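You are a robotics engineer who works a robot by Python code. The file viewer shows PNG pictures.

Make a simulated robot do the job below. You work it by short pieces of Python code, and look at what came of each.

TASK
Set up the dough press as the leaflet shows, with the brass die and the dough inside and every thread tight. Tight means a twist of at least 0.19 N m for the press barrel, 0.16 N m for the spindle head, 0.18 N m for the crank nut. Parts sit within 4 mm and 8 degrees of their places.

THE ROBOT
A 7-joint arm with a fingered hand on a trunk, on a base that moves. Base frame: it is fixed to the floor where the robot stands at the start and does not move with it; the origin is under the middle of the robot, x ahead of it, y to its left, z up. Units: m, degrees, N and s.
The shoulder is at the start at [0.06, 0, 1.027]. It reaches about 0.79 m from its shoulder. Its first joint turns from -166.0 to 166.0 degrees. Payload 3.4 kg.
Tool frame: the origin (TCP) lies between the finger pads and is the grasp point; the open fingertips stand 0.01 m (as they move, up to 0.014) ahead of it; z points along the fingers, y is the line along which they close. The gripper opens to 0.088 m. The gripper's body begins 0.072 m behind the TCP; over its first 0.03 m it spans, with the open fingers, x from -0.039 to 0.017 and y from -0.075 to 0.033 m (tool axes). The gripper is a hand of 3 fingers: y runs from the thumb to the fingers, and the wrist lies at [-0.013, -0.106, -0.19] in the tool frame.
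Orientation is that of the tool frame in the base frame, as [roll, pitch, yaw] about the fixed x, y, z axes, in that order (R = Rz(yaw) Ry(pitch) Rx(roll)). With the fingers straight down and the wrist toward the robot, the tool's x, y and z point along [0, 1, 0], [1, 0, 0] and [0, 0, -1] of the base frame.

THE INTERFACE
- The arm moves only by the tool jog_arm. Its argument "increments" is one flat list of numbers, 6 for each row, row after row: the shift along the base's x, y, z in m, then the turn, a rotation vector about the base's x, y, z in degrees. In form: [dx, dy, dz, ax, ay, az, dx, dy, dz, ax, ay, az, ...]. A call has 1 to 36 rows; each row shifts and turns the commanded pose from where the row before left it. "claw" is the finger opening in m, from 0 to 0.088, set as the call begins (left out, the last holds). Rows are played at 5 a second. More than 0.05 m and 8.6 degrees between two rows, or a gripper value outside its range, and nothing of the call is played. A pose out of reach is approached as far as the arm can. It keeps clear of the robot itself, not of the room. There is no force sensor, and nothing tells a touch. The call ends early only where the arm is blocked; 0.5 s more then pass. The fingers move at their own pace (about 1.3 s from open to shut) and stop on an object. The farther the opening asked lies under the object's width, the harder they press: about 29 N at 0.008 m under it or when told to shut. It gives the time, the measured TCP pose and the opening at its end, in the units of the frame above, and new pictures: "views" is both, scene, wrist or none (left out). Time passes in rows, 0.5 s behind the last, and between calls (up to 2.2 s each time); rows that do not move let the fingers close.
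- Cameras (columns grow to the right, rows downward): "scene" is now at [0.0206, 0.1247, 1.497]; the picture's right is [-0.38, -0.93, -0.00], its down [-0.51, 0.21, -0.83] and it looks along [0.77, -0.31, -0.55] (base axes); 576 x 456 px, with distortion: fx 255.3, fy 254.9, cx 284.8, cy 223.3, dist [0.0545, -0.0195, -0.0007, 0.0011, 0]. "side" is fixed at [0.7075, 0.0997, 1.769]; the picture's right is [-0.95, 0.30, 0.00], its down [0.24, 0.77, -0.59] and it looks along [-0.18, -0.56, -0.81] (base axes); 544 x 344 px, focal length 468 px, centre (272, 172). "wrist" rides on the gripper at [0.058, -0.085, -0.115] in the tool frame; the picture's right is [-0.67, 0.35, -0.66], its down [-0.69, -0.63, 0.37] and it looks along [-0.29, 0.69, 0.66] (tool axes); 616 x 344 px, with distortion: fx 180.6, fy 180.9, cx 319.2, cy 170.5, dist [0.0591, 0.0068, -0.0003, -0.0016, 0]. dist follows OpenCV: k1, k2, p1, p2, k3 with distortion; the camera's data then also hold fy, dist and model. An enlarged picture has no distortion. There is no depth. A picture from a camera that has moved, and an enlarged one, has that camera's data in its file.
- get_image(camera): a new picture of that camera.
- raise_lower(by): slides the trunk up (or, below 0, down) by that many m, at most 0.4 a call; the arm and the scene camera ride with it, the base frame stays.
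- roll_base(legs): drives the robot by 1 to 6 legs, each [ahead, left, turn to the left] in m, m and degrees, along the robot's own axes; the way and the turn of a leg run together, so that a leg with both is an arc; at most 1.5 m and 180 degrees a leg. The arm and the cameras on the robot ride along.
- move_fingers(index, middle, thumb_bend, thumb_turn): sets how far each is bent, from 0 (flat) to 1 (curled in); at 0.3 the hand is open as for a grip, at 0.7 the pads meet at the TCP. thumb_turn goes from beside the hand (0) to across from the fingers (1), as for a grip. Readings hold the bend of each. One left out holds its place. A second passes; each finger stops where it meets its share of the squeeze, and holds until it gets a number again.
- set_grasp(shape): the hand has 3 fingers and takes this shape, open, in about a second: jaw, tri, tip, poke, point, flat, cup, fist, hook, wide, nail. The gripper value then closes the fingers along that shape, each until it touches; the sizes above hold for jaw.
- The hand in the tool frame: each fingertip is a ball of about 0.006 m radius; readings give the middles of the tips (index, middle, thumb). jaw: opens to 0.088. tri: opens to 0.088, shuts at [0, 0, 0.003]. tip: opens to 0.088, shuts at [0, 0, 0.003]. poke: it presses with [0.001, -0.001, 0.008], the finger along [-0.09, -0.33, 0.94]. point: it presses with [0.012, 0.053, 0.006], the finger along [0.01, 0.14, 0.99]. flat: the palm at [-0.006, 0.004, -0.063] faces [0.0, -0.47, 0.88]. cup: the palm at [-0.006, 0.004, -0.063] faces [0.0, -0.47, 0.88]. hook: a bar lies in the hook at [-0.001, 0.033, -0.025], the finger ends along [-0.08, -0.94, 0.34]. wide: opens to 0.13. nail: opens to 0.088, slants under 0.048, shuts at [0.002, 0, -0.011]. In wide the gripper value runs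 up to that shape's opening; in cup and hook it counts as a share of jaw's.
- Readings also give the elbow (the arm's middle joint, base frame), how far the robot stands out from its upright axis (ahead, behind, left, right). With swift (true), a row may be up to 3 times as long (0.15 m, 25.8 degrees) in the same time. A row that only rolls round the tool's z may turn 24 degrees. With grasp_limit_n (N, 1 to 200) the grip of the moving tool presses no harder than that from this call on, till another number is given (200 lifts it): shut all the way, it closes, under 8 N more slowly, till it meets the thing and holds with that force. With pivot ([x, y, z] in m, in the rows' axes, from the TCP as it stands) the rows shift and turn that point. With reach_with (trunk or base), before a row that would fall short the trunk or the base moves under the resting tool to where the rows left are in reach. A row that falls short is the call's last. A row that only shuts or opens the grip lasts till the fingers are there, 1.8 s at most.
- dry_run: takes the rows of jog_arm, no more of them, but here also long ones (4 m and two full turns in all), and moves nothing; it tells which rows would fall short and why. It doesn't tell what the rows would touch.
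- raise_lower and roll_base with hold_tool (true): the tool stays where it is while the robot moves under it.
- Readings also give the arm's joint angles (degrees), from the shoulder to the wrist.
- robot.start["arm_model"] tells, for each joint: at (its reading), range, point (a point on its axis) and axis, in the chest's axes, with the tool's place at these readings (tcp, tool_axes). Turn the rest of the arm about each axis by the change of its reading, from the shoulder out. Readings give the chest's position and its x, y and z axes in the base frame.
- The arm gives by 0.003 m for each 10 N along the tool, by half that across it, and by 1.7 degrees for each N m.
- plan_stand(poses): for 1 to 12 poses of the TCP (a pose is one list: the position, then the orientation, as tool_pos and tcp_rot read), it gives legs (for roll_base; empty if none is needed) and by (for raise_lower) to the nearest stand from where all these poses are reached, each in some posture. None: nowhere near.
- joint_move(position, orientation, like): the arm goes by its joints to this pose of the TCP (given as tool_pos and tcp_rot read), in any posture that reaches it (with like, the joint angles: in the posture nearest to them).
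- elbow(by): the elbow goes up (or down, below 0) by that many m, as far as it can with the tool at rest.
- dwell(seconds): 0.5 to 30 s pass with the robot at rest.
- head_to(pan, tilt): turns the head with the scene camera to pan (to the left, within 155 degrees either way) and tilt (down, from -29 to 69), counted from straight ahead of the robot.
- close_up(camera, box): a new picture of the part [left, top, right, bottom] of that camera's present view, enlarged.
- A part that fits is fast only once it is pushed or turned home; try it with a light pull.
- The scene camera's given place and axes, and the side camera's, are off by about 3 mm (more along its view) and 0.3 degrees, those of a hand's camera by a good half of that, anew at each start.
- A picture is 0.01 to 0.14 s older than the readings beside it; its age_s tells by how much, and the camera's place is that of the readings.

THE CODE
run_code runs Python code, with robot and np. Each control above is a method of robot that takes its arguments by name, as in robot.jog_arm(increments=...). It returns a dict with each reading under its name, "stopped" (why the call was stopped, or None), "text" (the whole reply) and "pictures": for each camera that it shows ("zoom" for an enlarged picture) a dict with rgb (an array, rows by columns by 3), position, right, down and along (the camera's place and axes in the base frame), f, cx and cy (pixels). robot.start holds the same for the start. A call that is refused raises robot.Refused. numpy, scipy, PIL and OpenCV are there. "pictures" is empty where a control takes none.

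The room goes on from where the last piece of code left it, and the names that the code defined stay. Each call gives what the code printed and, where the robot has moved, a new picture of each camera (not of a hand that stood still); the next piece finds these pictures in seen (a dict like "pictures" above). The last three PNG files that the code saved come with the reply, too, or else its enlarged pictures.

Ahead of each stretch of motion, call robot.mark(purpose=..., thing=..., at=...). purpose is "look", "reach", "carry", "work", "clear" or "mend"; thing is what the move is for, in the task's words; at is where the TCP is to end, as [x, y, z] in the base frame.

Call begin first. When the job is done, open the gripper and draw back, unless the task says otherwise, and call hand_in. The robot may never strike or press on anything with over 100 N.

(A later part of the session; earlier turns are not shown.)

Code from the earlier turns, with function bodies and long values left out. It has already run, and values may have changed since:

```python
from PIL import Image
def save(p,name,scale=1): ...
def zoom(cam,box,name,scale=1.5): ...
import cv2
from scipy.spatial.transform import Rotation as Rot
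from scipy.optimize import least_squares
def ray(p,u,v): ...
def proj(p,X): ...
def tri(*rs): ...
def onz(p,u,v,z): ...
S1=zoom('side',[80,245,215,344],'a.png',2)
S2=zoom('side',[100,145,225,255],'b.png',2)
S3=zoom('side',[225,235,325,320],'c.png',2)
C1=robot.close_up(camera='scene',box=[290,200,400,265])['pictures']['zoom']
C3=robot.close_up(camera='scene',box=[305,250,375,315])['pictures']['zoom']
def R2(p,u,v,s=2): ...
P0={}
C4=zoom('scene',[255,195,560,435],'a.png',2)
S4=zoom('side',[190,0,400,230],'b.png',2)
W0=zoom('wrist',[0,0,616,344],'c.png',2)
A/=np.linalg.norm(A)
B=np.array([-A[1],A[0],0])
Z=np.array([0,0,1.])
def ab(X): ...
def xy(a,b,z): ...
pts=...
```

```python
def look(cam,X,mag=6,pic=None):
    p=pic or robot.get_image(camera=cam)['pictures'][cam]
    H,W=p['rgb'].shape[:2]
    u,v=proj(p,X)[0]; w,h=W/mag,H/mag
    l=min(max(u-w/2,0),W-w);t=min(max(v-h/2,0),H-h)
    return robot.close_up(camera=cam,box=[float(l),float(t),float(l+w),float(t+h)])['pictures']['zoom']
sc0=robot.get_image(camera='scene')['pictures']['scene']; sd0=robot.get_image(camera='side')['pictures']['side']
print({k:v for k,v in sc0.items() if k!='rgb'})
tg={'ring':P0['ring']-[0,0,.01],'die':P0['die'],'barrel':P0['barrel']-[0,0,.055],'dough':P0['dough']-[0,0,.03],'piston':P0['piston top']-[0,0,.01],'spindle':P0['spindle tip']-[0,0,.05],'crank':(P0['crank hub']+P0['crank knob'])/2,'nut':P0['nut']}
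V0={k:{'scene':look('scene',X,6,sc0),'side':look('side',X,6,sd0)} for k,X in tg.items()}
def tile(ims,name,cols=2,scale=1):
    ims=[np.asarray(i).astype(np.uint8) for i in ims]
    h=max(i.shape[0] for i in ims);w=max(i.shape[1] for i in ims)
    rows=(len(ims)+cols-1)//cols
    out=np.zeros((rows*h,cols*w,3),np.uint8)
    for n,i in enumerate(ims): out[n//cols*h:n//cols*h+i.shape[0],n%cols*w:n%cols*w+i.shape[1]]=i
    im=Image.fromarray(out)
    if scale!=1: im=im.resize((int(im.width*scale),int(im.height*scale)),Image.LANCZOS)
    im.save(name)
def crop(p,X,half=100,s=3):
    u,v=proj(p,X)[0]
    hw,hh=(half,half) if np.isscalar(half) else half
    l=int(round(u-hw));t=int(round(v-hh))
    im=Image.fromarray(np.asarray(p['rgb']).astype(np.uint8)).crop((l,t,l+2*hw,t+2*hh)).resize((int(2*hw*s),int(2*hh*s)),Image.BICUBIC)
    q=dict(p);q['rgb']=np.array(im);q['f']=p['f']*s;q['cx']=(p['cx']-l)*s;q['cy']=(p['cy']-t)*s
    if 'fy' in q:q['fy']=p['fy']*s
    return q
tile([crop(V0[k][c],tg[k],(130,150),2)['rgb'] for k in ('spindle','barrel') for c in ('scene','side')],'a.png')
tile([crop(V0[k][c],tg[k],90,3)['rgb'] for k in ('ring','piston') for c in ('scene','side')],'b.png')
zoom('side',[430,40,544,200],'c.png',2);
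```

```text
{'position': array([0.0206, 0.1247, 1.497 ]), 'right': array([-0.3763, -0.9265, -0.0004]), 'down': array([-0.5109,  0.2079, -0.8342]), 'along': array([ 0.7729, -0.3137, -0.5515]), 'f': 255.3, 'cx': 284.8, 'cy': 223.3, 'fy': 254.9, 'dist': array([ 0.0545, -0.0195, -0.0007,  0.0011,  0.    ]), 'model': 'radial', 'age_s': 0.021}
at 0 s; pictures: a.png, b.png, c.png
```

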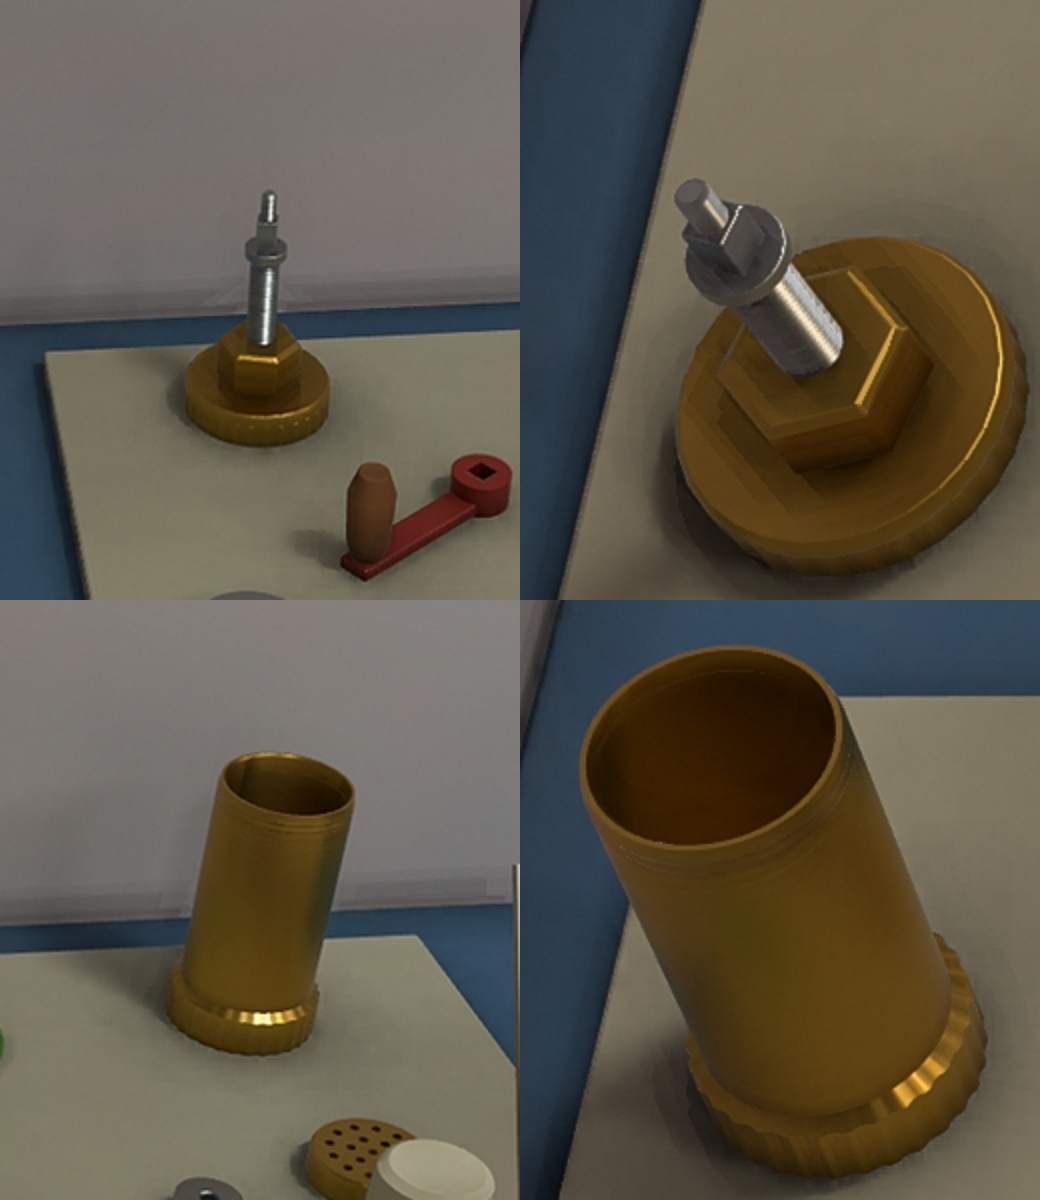

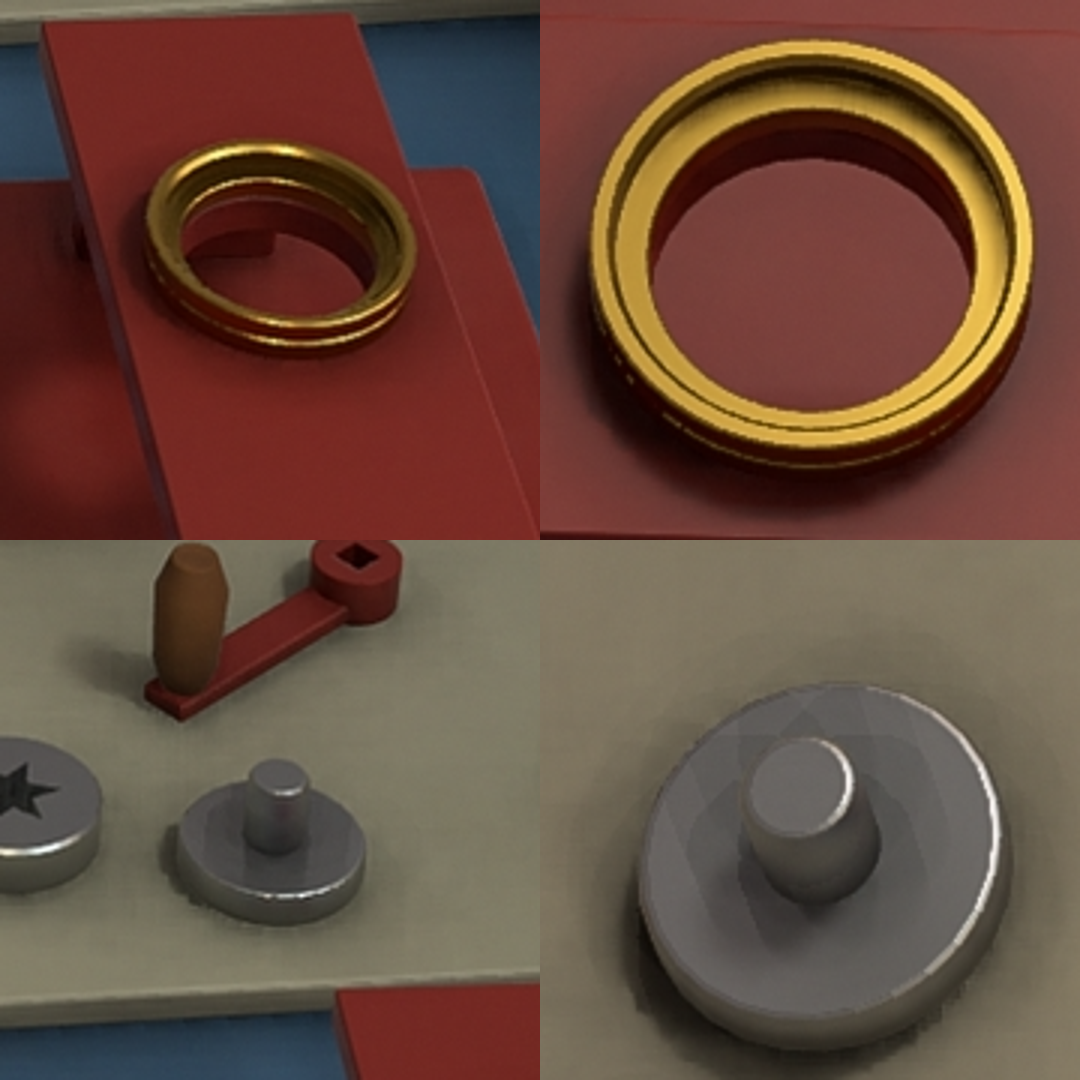

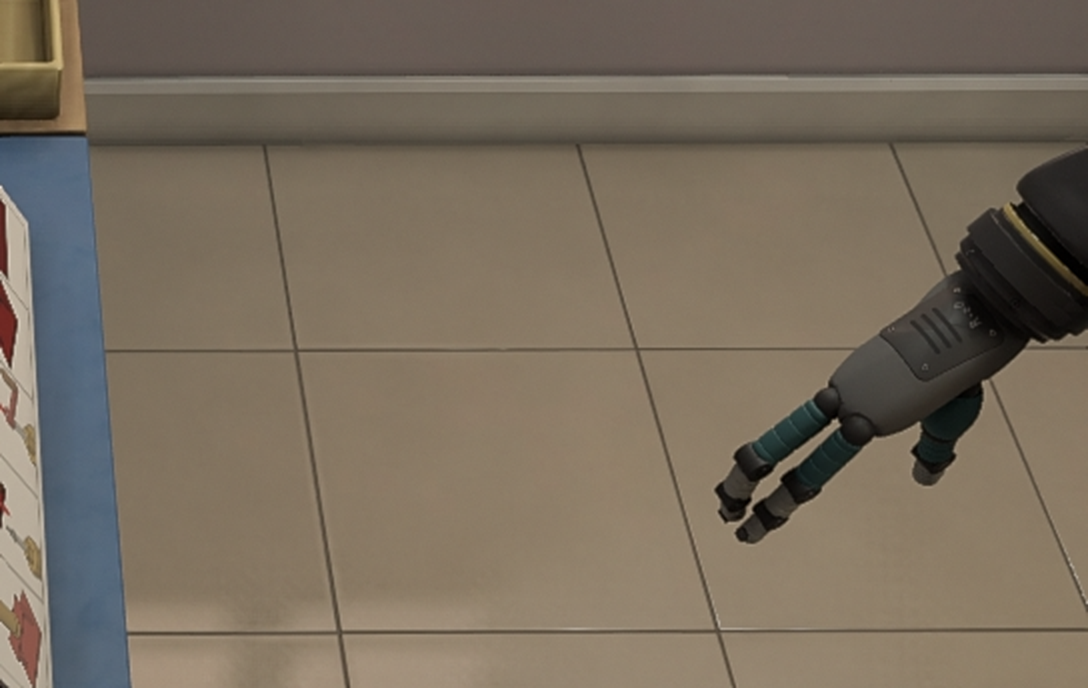

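```python
from scipy.ndimage import map_coordinates, gaussian_filter
def circ(c,r,th,n=None):
    th=np.radians(th)
    if n is None: e1,e2=np.array([1.,0,0]),np.array([0,1.,0])
    else:
        n=np.array(n)/np.linalg.norm(n); e1=np.array([1.,0,0])-n*n[0]; e1/=np.linalg.norm(e1); e2=np.cross(n,e1)
    return np.array(c)+r*(np.outer(np.cos(th),e1)+np.outer(np.sin(th),e2))
def camaz(p,c): d=np.array(p['position'])-c; return np.degrees(np.arctan2(d[1],d[0]))
def edges(p,c,r,rng=(-180,180),w=4,n=72,sig=0.8):
    th=camaz(p,np.array(c))+np.linspace(rng[0],rng[1],n)
    u=proj(p,circ(c,r,th)); u2=proj(p,circ(c,r,th+0.5)); t=u2-u; t/=np.linalg.norm(t,axis=1)[:,None]; nn=np.stack([t[:,1],-t[:,0]],1)
    im=gaussian_filter(np.asarray(p['rgb'],float),(sig,sig,0))
    s=np.arange(-w,w+.01,.25); out=[];wt=[]
    for k in range(len(th)):
        q=u[k]+np.outer(s,nn[k])
        prof=np.mean([np.stack([map_coordinates(im[...,ch],[q[:,1]+j*t[k,1]-.5,q[:,0]+j*t[k,0]-.5],order=1) for ch in range(3)],1) for j in(-1,0,1)],0)
        g=np.linalg.norm(np.gradient(prof,axis=0),axis=1); g=gaussian_filter(g,2); i=np.argmax(g)
        if 0<i<len(s)-1: out.append(q[i]);wt.append(g[i])
    return np.array(out)
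def fit1(p,c,r,rng=(-180,180),w=4,fixr=False,it=3,sig=0.8):
    c=np.array(c,float)
    for k in range(it):
        e=edges(p,c,r,rng,w if k==0 else max(2,w/2),sig=sig)
        X=np.array([onz(p,u,v,c[2]) for u,v in e])[:,:2]
        f=lambda x:(np.linalg.norm(X-x[:2],axis=1)-(r if fixr else x[2]))*1000
        s=least_squares(f,[c[0],c[1],r],loss='cauchy',f_scale=0.2,x_scale=0.001); c[:2]=s.x[:2]
        if not fixr:r=s.x[2]
    return c,r,float(np.median(abs(s.fun)))
def over(p,circs=(),X=None,half=100,s=3,segs=(),pts=()):
    q=crop(p,X if X is not None else circs[0][0],half,s); im=np.ascontiguousarray(q['rgb'])
    cols=[(0,255,0),(255,0,255),(0,255,255),(255,255,0),(255,128,0),(80,120,255)]
    for k,cr in enumerate(circs):
        for u,v in proj(q,circ(cr[0],cr[1],np.arange(0,360,6),cr[2] if len(cr)>2 else None)): cv2.circle(im,(int(u),int(v)),1,cols[k%6],-1)
    for a,b in segs:
        for u,v in proj(q,np.linspace(a,b,12)): cv2.circle(im,(int(u),int(v)),1,(0,255,255),-1)
    for a in pts:
        u,v=proj(q,a)[0]; cv2.drawMarker(im,(int(u),int(v)),(0,255,0),cv2.MARKER_CROSS,10,1)
    return im
def both(V,c,r,w=5,rng=(-180,180)):
    res={}
    for cam in V:
        p=V[cam]; res[cam]=fit1(p,c,r,rng,w)
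    rs=[(np.array(V[k]['position']),(res[k][0]-V[k]['position'])/np.linalg.norm(res[k][0]-V[k]['position'])) for k in V]
    X,e=tri(*rs)
    return res,X,e
ims=[]
for k,c,r in (('ring',P0['ring'],0.025),('die',P0['die'],0.021),('barrel',P0['barrel'],0.024),('dough',P0['dough'],0.0185),('nut',P0['nut'],0.013),('piston',P0['piston top']-[0,0,.02],0.021)):
    res=fit1(V0[k]['side'],c,r,w=6); print(k,res)
    ims.append(over(V0[k]['side'],[res[:2]],half=85,s=3))
tile(ims,'a.png',3)
```

```text
ring (array([ 0.5717, -0.3106,  0.8404]), np.float64(0.02538157409941668), 0.17058877953726564)
die (array([ 0.7355, -0.6299,  0.7809]), np.float64(0.02218209922401033), 0.11979397306183248)
barrel (array([ 0.8485, -0.6567,  0.8771]), np.float64(0.02448808533839073), 0.0310208661744079)
dough (array([ 0.673 , -0.5985,  0.8256]), np.float64(0.01717826365985316), 0.2122675360868749)
nut (array([ 0.7356, -0.5551,  0.7786]), np.float64(0.012646390957046564), 0.06557966373903992)
piston (array([ 0.7614, -0.3545,  0.7742]), np.float64(0.022154048652917292), 0.14257745215930442)
at 0 s; pictures: a.png
```

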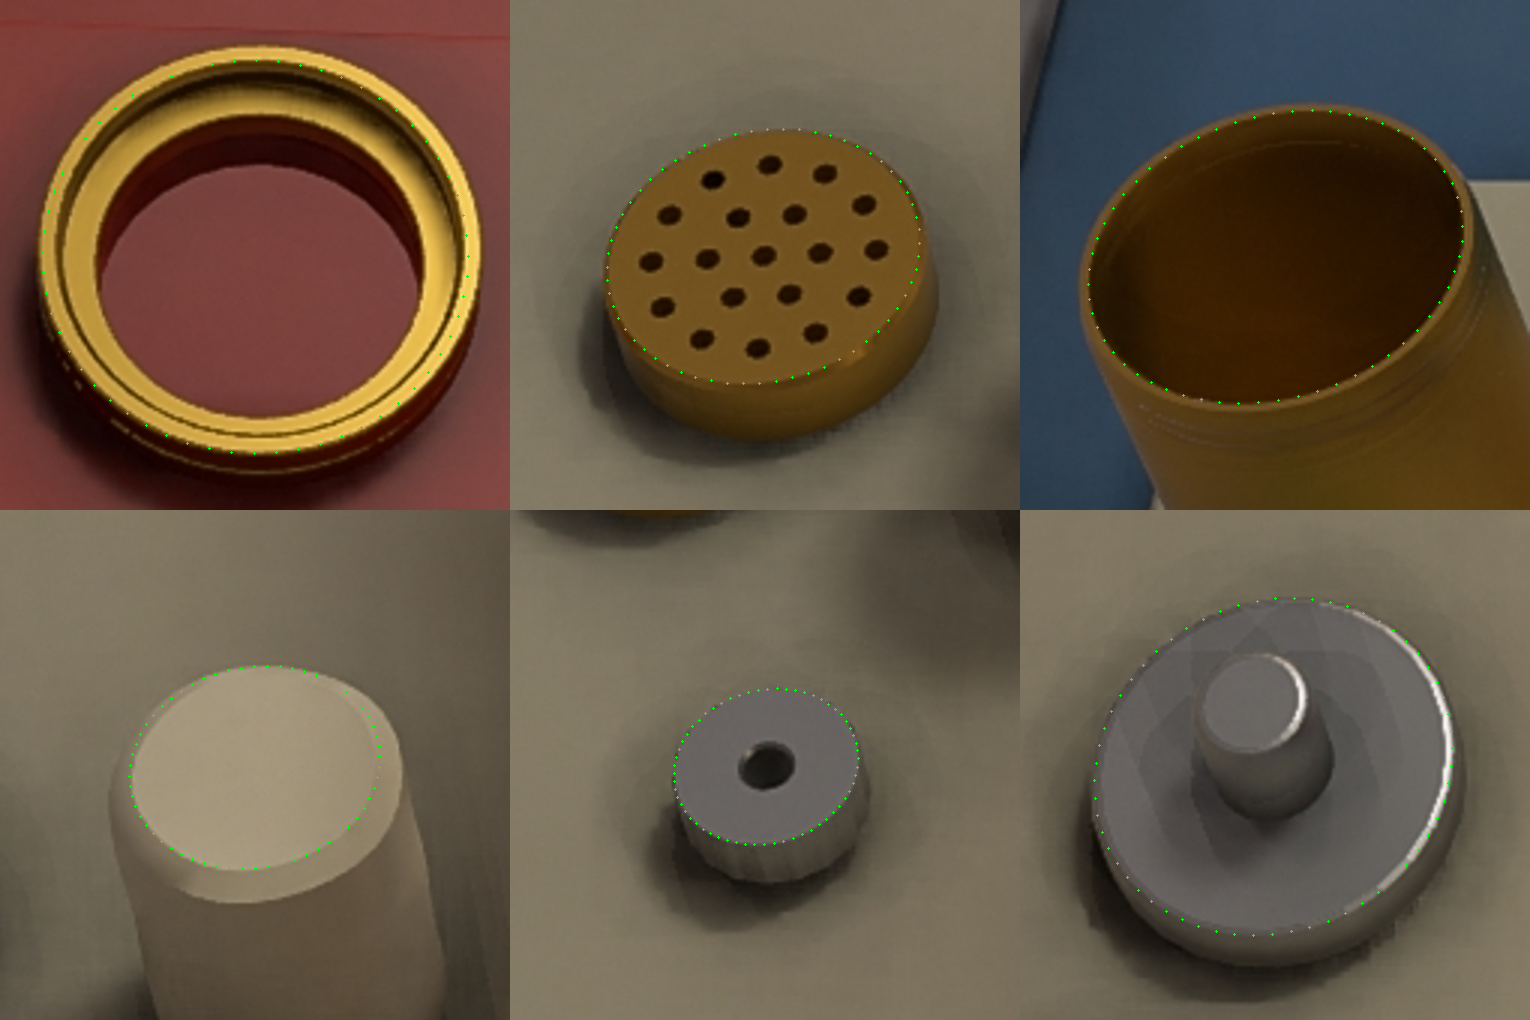

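```python
AM=robot.start['arm_model']; q0=np.array(AM['at']); JP=np.array(AM['point']); JA=np.array(AM['axis']); JA/=np.linalg.norm(JA,axis=1)[:,None]; JR=np.array(AM['range'])
T0=np.eye(4); T0[:3,:3]=Rot.from_matrix(np.array(AM['tool_axes']).T).as_matrix(); T0[:3,3]=AM['tcp']
def rodr(a,t):
    K=np.array([[0,-a[2],a[1]],[a[2],0,-a[0]],[-a[1],a[0],0]]); return np.eye(3)+np.sin(t)*K+(1-np.cos(t))*K@K
def fk(q):
    R=np.eye(3);t=np.zeros(3);P=[];AX=[]
    for i in range(7):
        P.append(R@JP[i]+t);AX.append(R@JA[i])
        Ri=rodr(JA[i],np.radians(q[i]-q0[i])); t=t+R@(JP[i]-Ri@JP[i]); R=R@Ri
    return R@T0[:3,3]+t,R@T0[:3,:3],np.array(P),np.array(AX)
def ik(p,R,qi,n=60):
    q=np.array(qi,float)
    for k in range(n):
        x,Rx,P,AX=fk(q)
        e=np.r_[p-x,0.2*Rot.from_matrix(R@Rx.T).as_rotvec()]
        if np.linalg.norm(e)<1e-5:break
        J=np.vstack([np.cross(AX,x-P).T,0.2*AX.T])
        dq=J.T@np.linalg.solve(J@J.T+1e-4*np.eye(6),e); m=np.abs(dq).max()
        if m>0.3:dq*=0.3/m
        q=np.clip(q+np.degrees(dq),JR[:,0],JR[:,1])
    return q,np.linalg.norm(e)
HEAD=np.degrees(np.arctan2(A[1],A[0])); print(HEAD)
def Rz(d): return Rot.from_euler('z',d,degrees=True).as_matrix()
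def toolR(phi,tilt=0,pitch=0):
    # phi: direction of tool y in table axes (0 = away from robot, + = left); tilt about tool y; pitch about tool x
    R=Rz(HEAD+phi)@np.array([[0,1,0],[1,0,0],[0,0,-1.]]).T
    return R@Rot.from_euler('y',tilt,degrees=True).as_matrix()@Rot.from_euler('x',pitch,degrees=True).as_matrix()
WR=np.array([-0.013,-0.106,-0.19])
for name,X in (('die',xy(.8904,-.380,.774)),('barrel',xy(1.0067,-.372,.855)),('dough',xy(.821,-.37,.81)),('nut',xy(.868,-.309,.773)),('spindle',xy(1.011,-.076,.79)),('crank',xy(.94,-.155,.773))):
    for phi,tilt in ((-20,0),(-40,0),(-60,0),(-60,30),(-60,-30),(20,0)):
        R=toolR(phi,tilt); w=ab(X+R@WR)
        print(name,phi,tilt,'wrist',w,'z',ab(R[:,2]).round(2),[round(float(np.linalg.norm(w-[0.325,b,w[2]])),3) for b in(-.05,-.1,-.15,-.2)])
```

```text
-17.456558133666885
die -20 0 wrist [ 0.7863 -0.356   0.964 ] z [ 0.  0. -1.] [0.554, 0.528, 0.505, 0.487]
die -40 0 wrist [ 0.8008 -0.3218  0.964 ] z [ 0.  0. -1.] [0.548, 0.525, 0.506, 0.491]
die -60 0 wrist [ 0.8261 -0.2947  0.964 ] z [ 0.  0. -1.] [0.558, 0.538, 0.522, 0.51]
die -60 30 wrist [ 0.7454 -0.3413  0.932 ] z [ 0.43  0.25 -0.87] [0.511, 0.485, 0.462, 0.443]
die -60 -30 wrist [ 0.9099 -0.2463  0.945 ] z [-0.43 -0.25 -0.87] [0.617, 0.603, 0.593, 0.587]
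die 20 0 wrist [ 0.7952 -0.4285  0.964 ] z [ 0.  0. -1.] [0.604, 0.574, 0.547, 0.523]
barrel -20 0 wrist [ 0.9026 -0.348   1.045 ] z [ 0.  0. -1.] [0.65, 0.629, 0.611, 0.596]
barrel -40 0 wrist [ 0.9171 -0.3138  1.045 ] z [ 0.  0. -1.] [0.648, 0.63, 0.614, 0.603]
barrel -60 0 wrist [ 0.9424 -0.2867  1.045 ] z [ 0.  0. -1.] [0.661, 0.645, 0.632, 0.623]
barrel -60 30 wrist [ 0.8617 -0.3333  1.013 ] z [ 0.43  0.25 -0.87] [0.607, 0.585, 0.567, 0.553]
barrel -60 -30 wrist [ 1.0262 -0.2383  1.026 ] z [-0.43 -0.25 -0.87] [0.726, 0.715, 0.707, 0.702]
barrel 20 0 wrist [ 0.9115 -0.4205  1.045 ] z [ 0.  0. -1.] [0.694, 0.668, 0.646, 0.627]
dough -20 0 wrist [ 0.7169 -0.346   1.    ] z [ 0.  0. -1.] [0.491, 0.463, 0.438, 0.418]
dough -40 0 wrist [ 0.7314 -0.3118  1.    ] z [ 0.  0. -1.] [0.483, 0.458, 0.437, 0.422]
dough -60 0 wrist [ 0.7567 -0.2847  1.    ] z [ 0.  0. -1.] [0.491, 0.47, 0.452, 0.44]
dough -60 30 wrist [ 0.676  -0.3313  0.968 ] z [ 0.43  0.25 -0.87] [0.45, 0.42, 0.395, 0.375]
dough -60 -30 wrist [ 0.8405 -0.2363  0.981 ] z [-0.43 -0.25 -0.87] [0.548, 0.533, 0.523, 0.517]
dough 20 0 wrist [ 0.7258 -0.4185  1.    ] z [ 0.  0. -1.] [0.544, 0.512, 0.482, 0.457]
nut -20 0 wrist [ 0.7639 -0.285   0.963 ] z [ 0.  0. -1.] [0.498, 0.476, 0.459, 0.447]
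nut -40 0 wrist [ 0.7784 -0.2508  0.963 ] z [ 0.  0. -1.] [0.496, 0.478, 0.465, 0.456]
nut -60 0 wrist [ 0.8037 -0.2237  0.963 ] z [ 0.  0. -1.] [0.509, 0.494, 0.484, 0.479]
nut -60 30 wrist [ 0.723  -0.2703  0.931 ] z [ 0.43  0.25 -0.87] [0.455, 0.433, 0.416, 0.404]
nut -60 -30 wrist [ 0.8875 -0.1753  0.944 ] z [-0.43 -0.25 -0.87] [0.576, 0.568, 0.563, 0.563]
nut 20 0 wrist [ 0.7728 -0.3575  0.963 ] z [ 0.  0. -1.] [0.543, 0.517, 0.494, 0.475]
spindle -20 0 wrist [ 0.9069 -0.052   0.98  ] z [ 0.  0. -1.] [0.582, 0.584, 0.59, 0.6]
spindle -40 0 wrist [ 0.9214 -0.0178  0.98  ] z [ 0.  0. -1.] [0.597, 0.602, 0.611, 0.624]
spindle -60 0 wrist [0.9467 0.0093 0.98  ] z [ 0.  0. -1.] [0.625, 0.631, 0.642, 0.656]
spindle -60 30 wrist [ 0.866  -0.0373  0.948 ] z [ 0.43  0.25 -0.87] [0.541, 0.545, 0.553, 0.565]
spindle -60 -30 wrist [1.0305 0.0577 0.961 ] z [-0.43 -0.25 -0.87] [0.714, 0.723, 0.735, 0.751]
spindle 20 0 wrist [ 0.9158 -0.1245  0.98  ] z [ 0.  0. -1.] [0.596, 0.591, 0.591, 0.596]
crank -20 0 wrist [ 0.8359 -0.131   0.963 ] z [ 0.  0. -1.] [0.517, 0.512, 0.511, 0.516]
crank -40 0 wrist [ 0.8504 -0.0968  0.963 ] z [ 0.  0. -1.] [0.528, 0.525, 0.528, 0.535]
crank -60 0 wrist [ 0.8757 -0.0697  0.963 ] z [ 0.  0. -1.] [0.551, 0.552, 0.557, 0.566]
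crank -60 30 wrist [ 0.795  -0.1163  0.931 ] z [ 0.43  0.25 -0.87] [0.475, 0.47, 0.471, 0.477]
crank -60 -30 wrist [ 0.9595 -0.0213  0.944 ] z [-0.43 -0.25 -0.87] [0.635, 0.639, 0.647, 0.659]
crank 20 0 wrist [ 0.8448 -0.2035  0.963 ] z [ 0.  0. -1.] [0.542, 0.53, 0.523, 0.52]
at 0 s; pictures: none, as the robot has not moved
```

```python
d=xy(0.260,-0.10,0)[:2]; th=np.radians(HEAD)
Vm=np.array([[np.sin(th),-(1-np.cos(th))],[1-np.cos(th),np.sin(th)]])/th
leg=np.linalg.solve(Vm,d); print(d,leg)
robot.mark(purpose='reach',thing='brass die',at=[round(float(v),3) for v in (np.r_[d,0]+Rz(HEAD)@[0.1124,-0.3323,1.0155])])
r=robot.roll_base(legs=[[float(leg[0]),float(leg[1]),float(HEAD)]])
print(r['text']); last=r
print(ab(np.array(r['chest position'])))
```

```text
[ 0.218  -0.1734] [ 0.2428 -0.1388]
time: 2.1
tool_pos: [0.2279, -0.5256, 1.0161]
tcp_rot: [179.9, -0.1, 72.8]
width: 0.0876
shape: jaw
bend: [0.3, 0.3, 0.3, 0.97]
fingertips: [[0.005, 0.0487, 0.0017], [-0.0093, 0.0499, 0.003], [0.0005, -0.0497, 0.0007]]
joint angles: [-4.5, -24.1, -89.7, 108.2, 13.7, 69.5, -90.4]
elbow: [0.1637, -0.2036, 1.2638]
trunk travel left (down, up): [-0.5, 0.09]
robot x, y, heading: [0.2194, -0.1726, -17.4]
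stands out: [0.276, 0.27, 0.261, 0.38]
chest position: [0.2181, -0.1727, 1.0268]
chest axes: [[0.9546, -0.2977, 0.0014], [0.2977, 0.9546, -0.0002], [-0.0013, 0.0006, 1.0]]
head pan, tilt: [-22.1, 33.5]
[ 0.2599 -0.0993  1.0268]
at 2 s; pictures: scene, wrist, side
```

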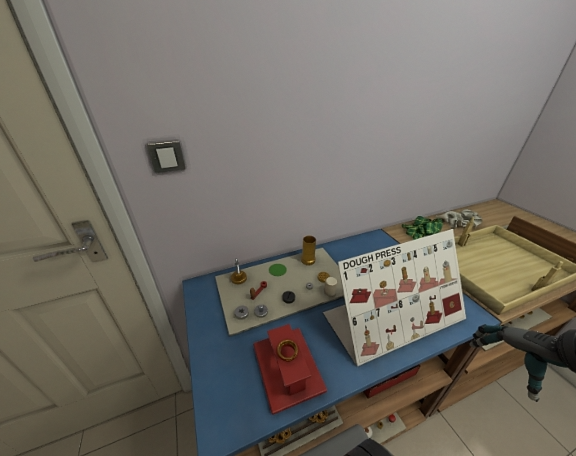

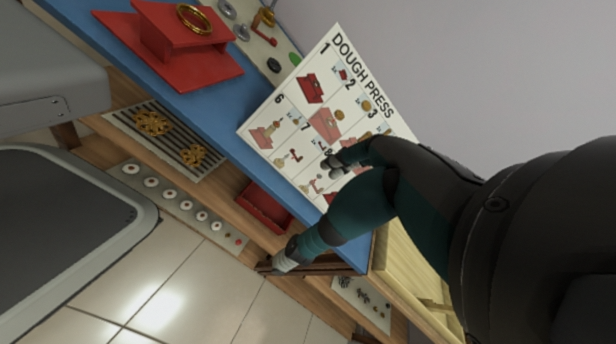

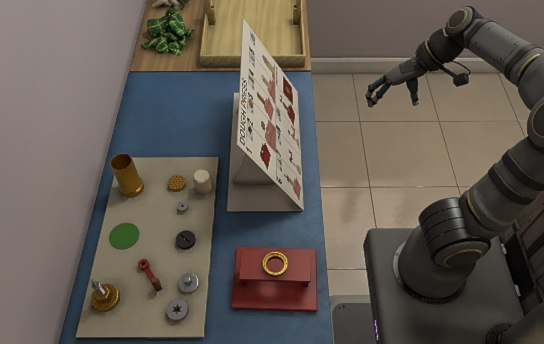

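```python
sc1=robot.get_image(camera='scene')['pictures']['scene']
V1={k:look('scene',X,6,sc1) for k,X in tg.items()}
S5=zoom('side',[360,0,544,130],'a.png',2)
tile([crop(V1[k],tg[k],(150,150),2)['rgb'] for k in ('spindle','barrel','crank','ring')],'b.png')
tile([crop(V1[k],tg[k],(90,90),3)['rgb'] for k in ('die','dough','piston','nut')],'c.png')
def chest(r): return np.array(r['chest position']),Rot.from_matrix(np.array(r['chest axes']).T).as_matrix()
cp,cR=chest(last); x,Rx,P,AX=fk(np.array(last['joint angles'])); Pw=P@cR.T+cp
print(Pw,proj(S5,Pw)*2, S5['f']*2/((Pw-S5['position'])@S5['along']))
```

```text
[[ 0.2765 -0.191   0.8737]
 [ 0.2765 -0.1909  1.0272]
 [ 0.2453 -0.1839  1.0985]
 [ 0.1653 -0.2007  1.2649]
 [ 0.1419 -0.3032  1.2665]
 [ 0.1246 -0.5051  1.2067]
 [ 0.1648 -0.5176  1.1509]] [[ 481.6559 1419.0602]
 [ 605.0082 1227.8251]
 [ 774.3721 1111.0181]
 [1223.525   663.8049]
 [1065.0757  394.2614]
 [ 683.3508  144.3067]
 [ 523.0693  267.5303]] [2572.1885 2952.816  3164.4834 3687.3228 3383.4012 2762.2203 2630.0199]
at 2 s; pictures: a.png, b.png, c.png
```

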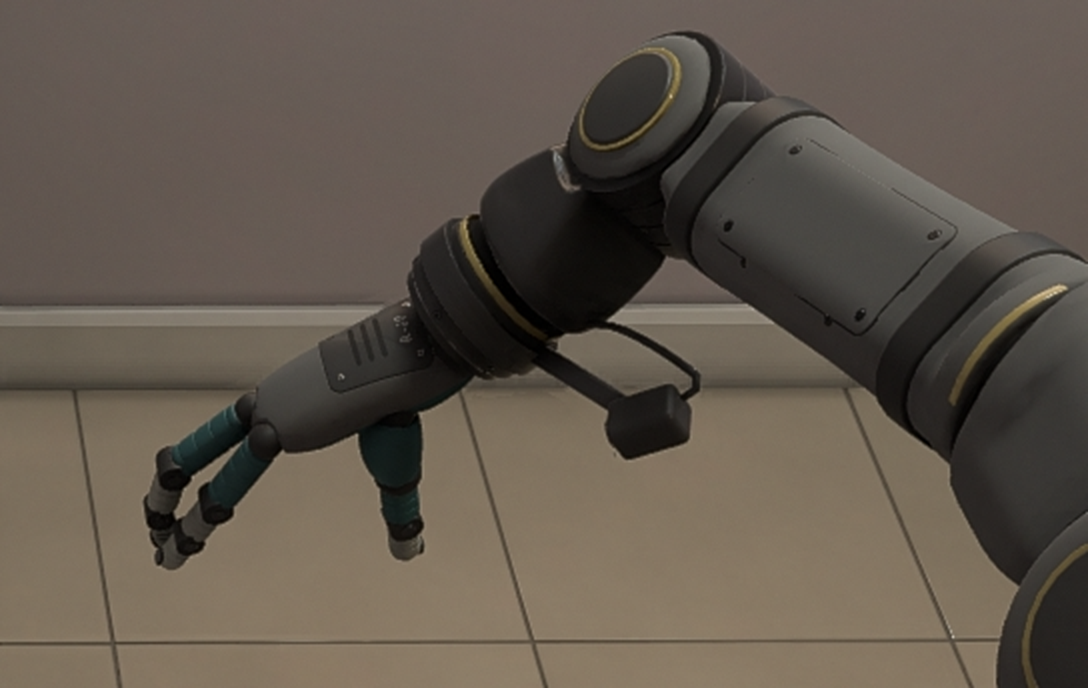

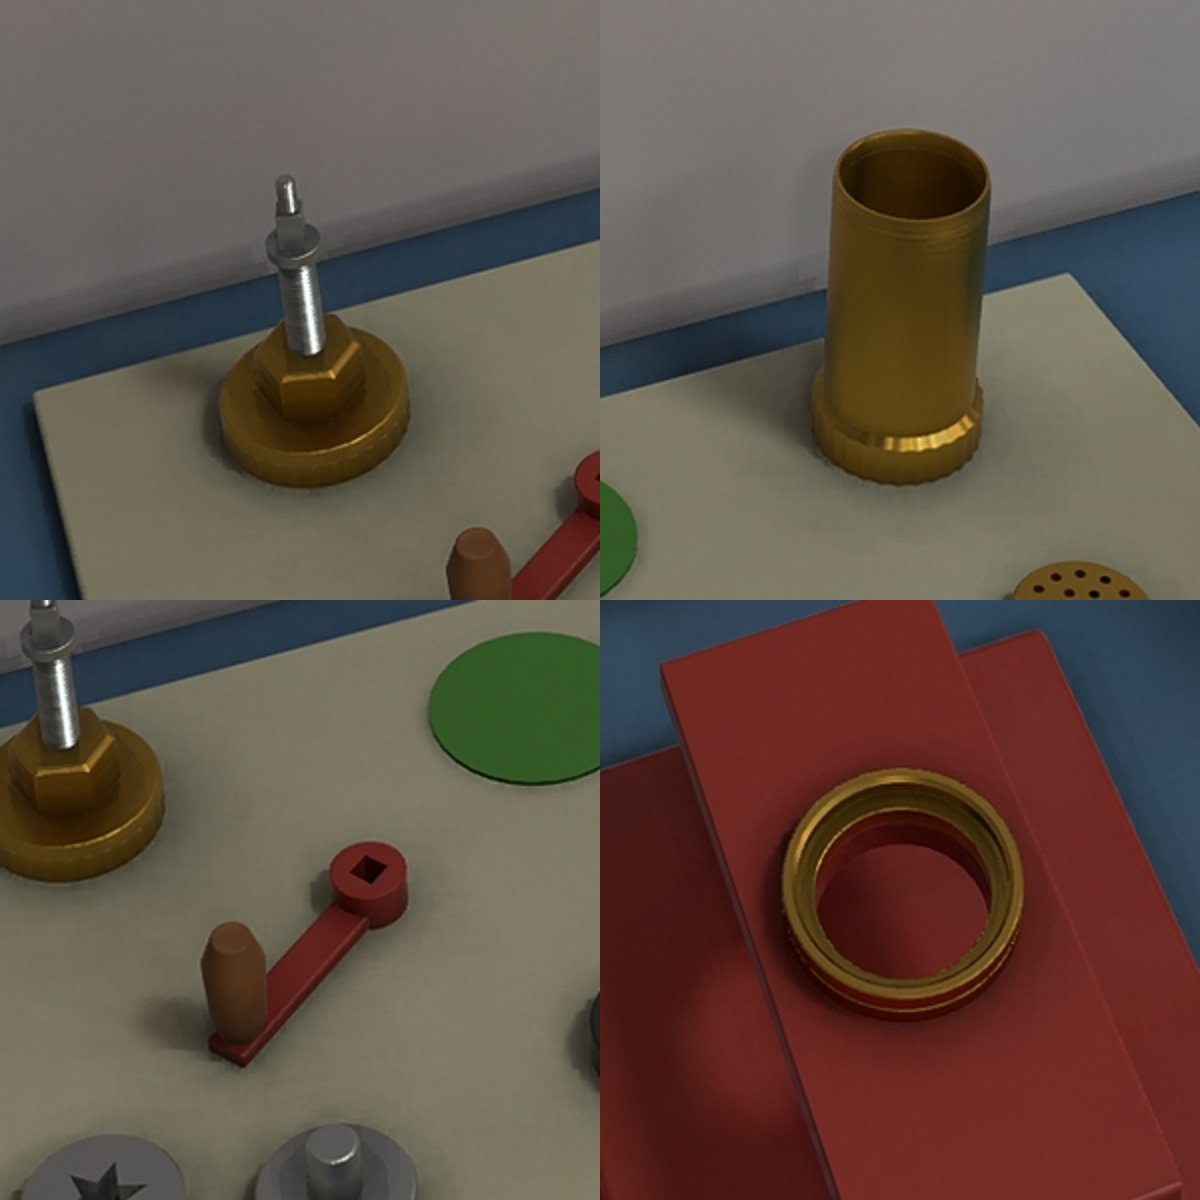

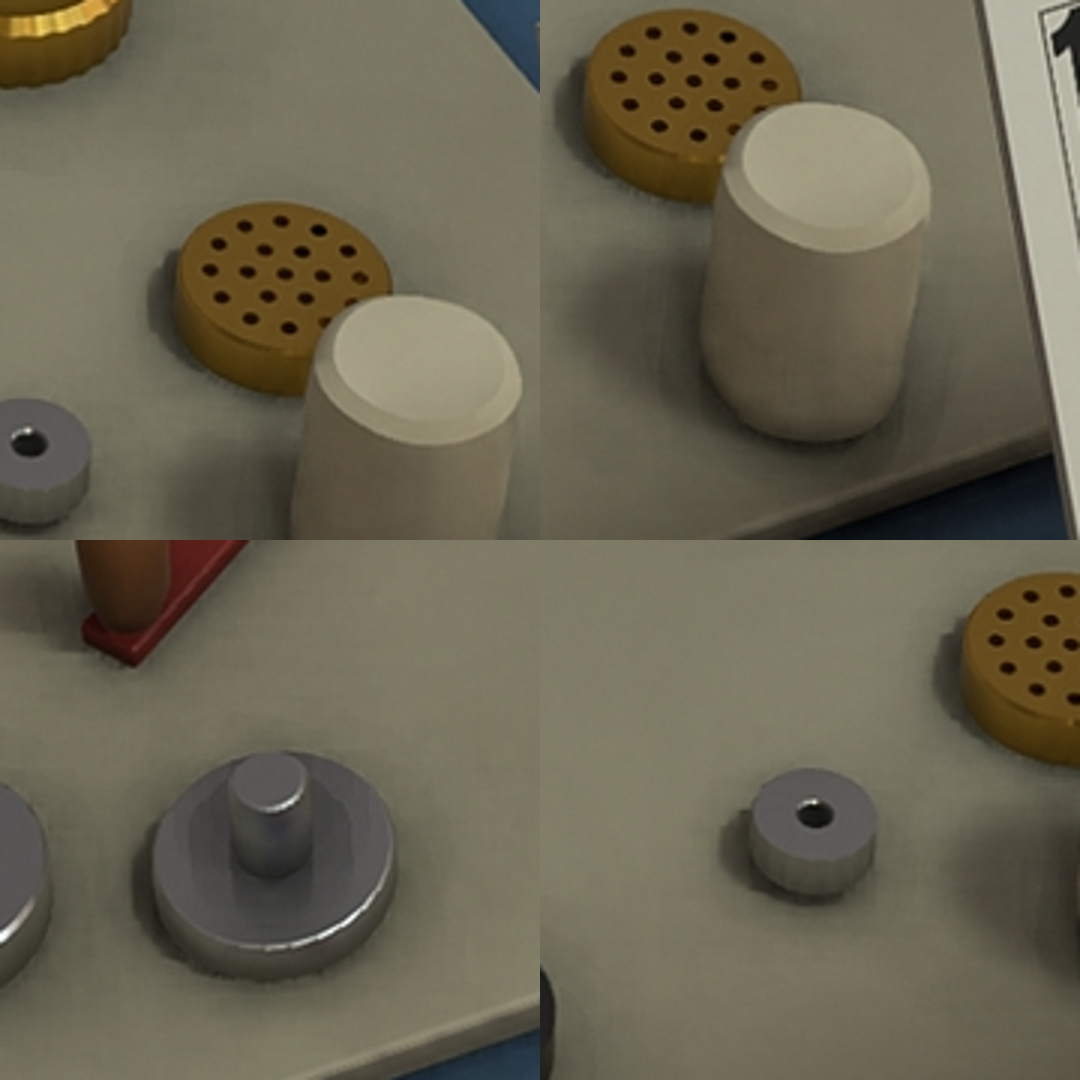

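```python
def pose(r): return np.array(r['tool_pos']),Rot.from_euler('xyz',r['tcp_rot'],degrees=True).as_matrix()
def tips(r):
    p,R=pose(r); return np.array(r['fingertips'])@R.T+p
def sph(im,q,X,rad=0.006,col=(0,255,0)):
    for x in np.atleast_2d(X):
        d=x-q['position'];
        for u,v in proj(q,circ(x,rad,np.arange(0,360,15),d)): cv2.circle(im,(int(u),int(v)),1,col,-1)
    return im
tp=tips(last); ims=[]
wr1=robot.get_image(camera='wrist')['pictures']['wrist']
for cam,pic in (('side',sd0),('scene',sc1),('wrist',wr1)):
    for X in (tp[:2].mean(0),tp[2]):
        z=look(cam,X,6,pic); q=crop(z,X,85,3); ims.append(sph(np.ascontiguousarray(q['rgb']),q,tp))
tile([ims[i] for i in (0,2,4,1,3,5)],'a.png',3)
```

```text
at 2 s; pictures: a.png
```

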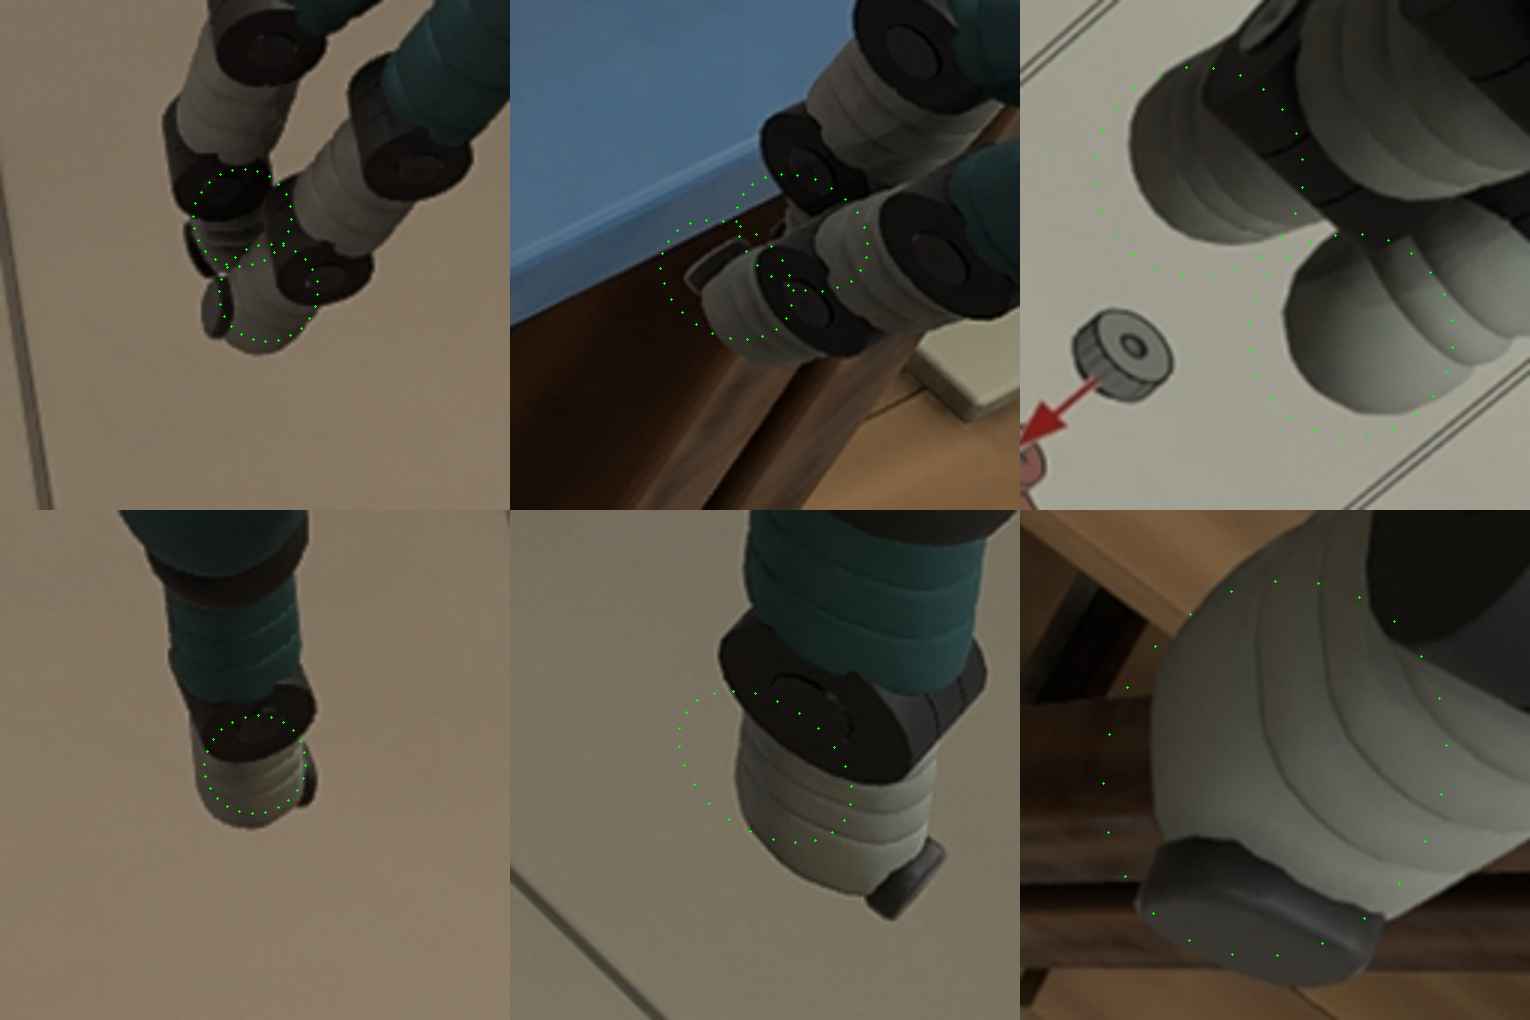

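```python
def fitc(p,c,r,rng=(-180,180),search=0.004,free=True,sig=0.8):
    # coarse search of a circle's xy by edge strength, then fine fit
    im=gaussian_filter(np.asarray(p['rgb'],float),(sig,sig,0)); gy,gx=np.gradient(im,axis=(0,1))
    c=np.array(c,float); th=camaz(p,c)+np.linspace(rng[0],rng[1],90)
    u=proj(p,circ(c,r,th)); t=proj(p,circ(c,r,th+.5))-u; t/=np.linalg.norm(t,axis=1)[:,None]; nn=np.stack([t[:,1],-t[:,0]],1)
    best=(-1,None); uc=proj(p,c)[0]
    for dx in np.arange(-search,search+1e-9,0.0003):
        for dy in np.arange(-search,search+1e-9,0.0003):
            cc=c+[dx,dy,0]; q=u+(proj(p,cc)[0]-uc)
            i=np.clip(q[:,1].astype(int),0,im.shape[0]-1);j=np.clip(q[:,0].astype(int),0,im.shape[1]-1)
            s=np.sqrt(np.linalg.norm(gx[i,j]*nn[:,:1]+gy[i,j]*nn[:,1:],axis=1)).mean()
            if s>best[0]:best=(s,cc)
    return fit1(p,best[1],r,rng,w=2,fixr=not free,it=2,sig=sig)
V1['green']=look('scene',P0['green'],6,sc1); V0['green']={'scene':C1,'side':look('side',P0['green'],6,sd0)}
V1['star']=look('scene',P0['star'],6,sc1); V0['star']={'scene':C1,'side':look('side',P0['star'],6,sd0)}
V1['black']=look('scene',P0['black'],6,sc1); V0['black']={'scene':C1,'side':look('side',P0['black'],6,sd0)}
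F={'ring':(P0['ring'],0.0262),'die':(P0['die'],0.0221),'barrel':(P0['barrel'],0.0245),'nut':(P0['nut'],0.01265),'green':(P0['green'],0.0325),'star':(P0['star'],0.0221),'black':(P0['black'],0.0221),'crank':(P0['crank hub'],0.012)}
OBS={};ims=[]
for n,get in (('side',lambda k:V0[k]['side']),('sc0',lambda k:V0[k]['scene']),('sc1',lambda k:V1[k])):
    for k,(c,r) in F.items():
        p=get(k); res=fitc(p,c,r); OBS[n,k]=(p,res); print(n,k,res[0],round(res[1],5),round(res[2],2))
        hp=int(r*1.25*p['f']/((c-p['position'])@p['along'])*1.1)
        ims.append(cv2.resize(over(p,[res[:2]],half=hp,s=300/(2*hp)),(300,300)))
tile(ims[:4]+ims[8:12]+ims[16:20],'a.png',4); tile(ims[4:8]+ims[12:16]+ims[20:24],'b.png',4)
```

```text
side ring [ 0.571  -0.3113  0.8404] 0.02629 0.03
side die [ 0.7356 -0.6299  0.7809] 0.02214 0.08
side barrel [ 0.8485 -0.6567  0.8771] 0.02449 0.03
side nut [ 0.7356 -0.5551  0.7786] 0.01263 0.05
side green [ 0.8821 -0.5205  0.7649] 0.0326 0.2
side star [ 0.7966 -0.2996  0.7794] 0.02202 0.04
side black [ 0.7462 -0.4629  0.779 ] 0.02222 0.09
side crank [ 0.8504 -0.4285  0.7789] 0.0119 0.08
sc0 ring [ 0.5706 -0.3136  0.8404] 0.02607 0.12
sc0 die [ 0.7326 -0.6321  0.7809] 0.02203 0.1
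sc0 barrel [ 0.8487 -0.6608  0.8771] 0.02484 0.2
sc0 nut [ 0.7343 -0.5574  0.7786] 0.0132 0.23
sc0 green [ 0.8829 -0.5206  0.7649] 0.03201 0.42
sc0 star [ 0.796  -0.3019  0.7794] 0.02236 0.22
sc0 black [ 0.7446 -0.4646  0.779 ] 0.0231 0.15
sc0 crank [ 0.8497 -0.431   0.7789] 0.01203 0.01
sc1 ring [ 0.5674 -0.3093  0.8404] 0.02624 0.16
sc1 die [ 0.7322 -0.6314  0.7809] 0.02199 0.15
sc1 barrel [ 0.8475 -0.6596  0.8771] 0.02492 0.11
sc1 nut [ 0.7337 -0.5565  0.7786] 0.01278 0.04
sc1 green [ 0.889  -0.5265  0.7649] 0.03252 0.43
sc1 star [ 0.7956 -0.3004  0.7794] 0.02221 0.08
sc1 black [ 0.7444 -0.464   0.779 ] 0.02222 0.18
sc1 crank [ 0.8491 -0.4296  0.7789] 0.01206 0.04
at 2 s; pictures: a.png, b.png
```

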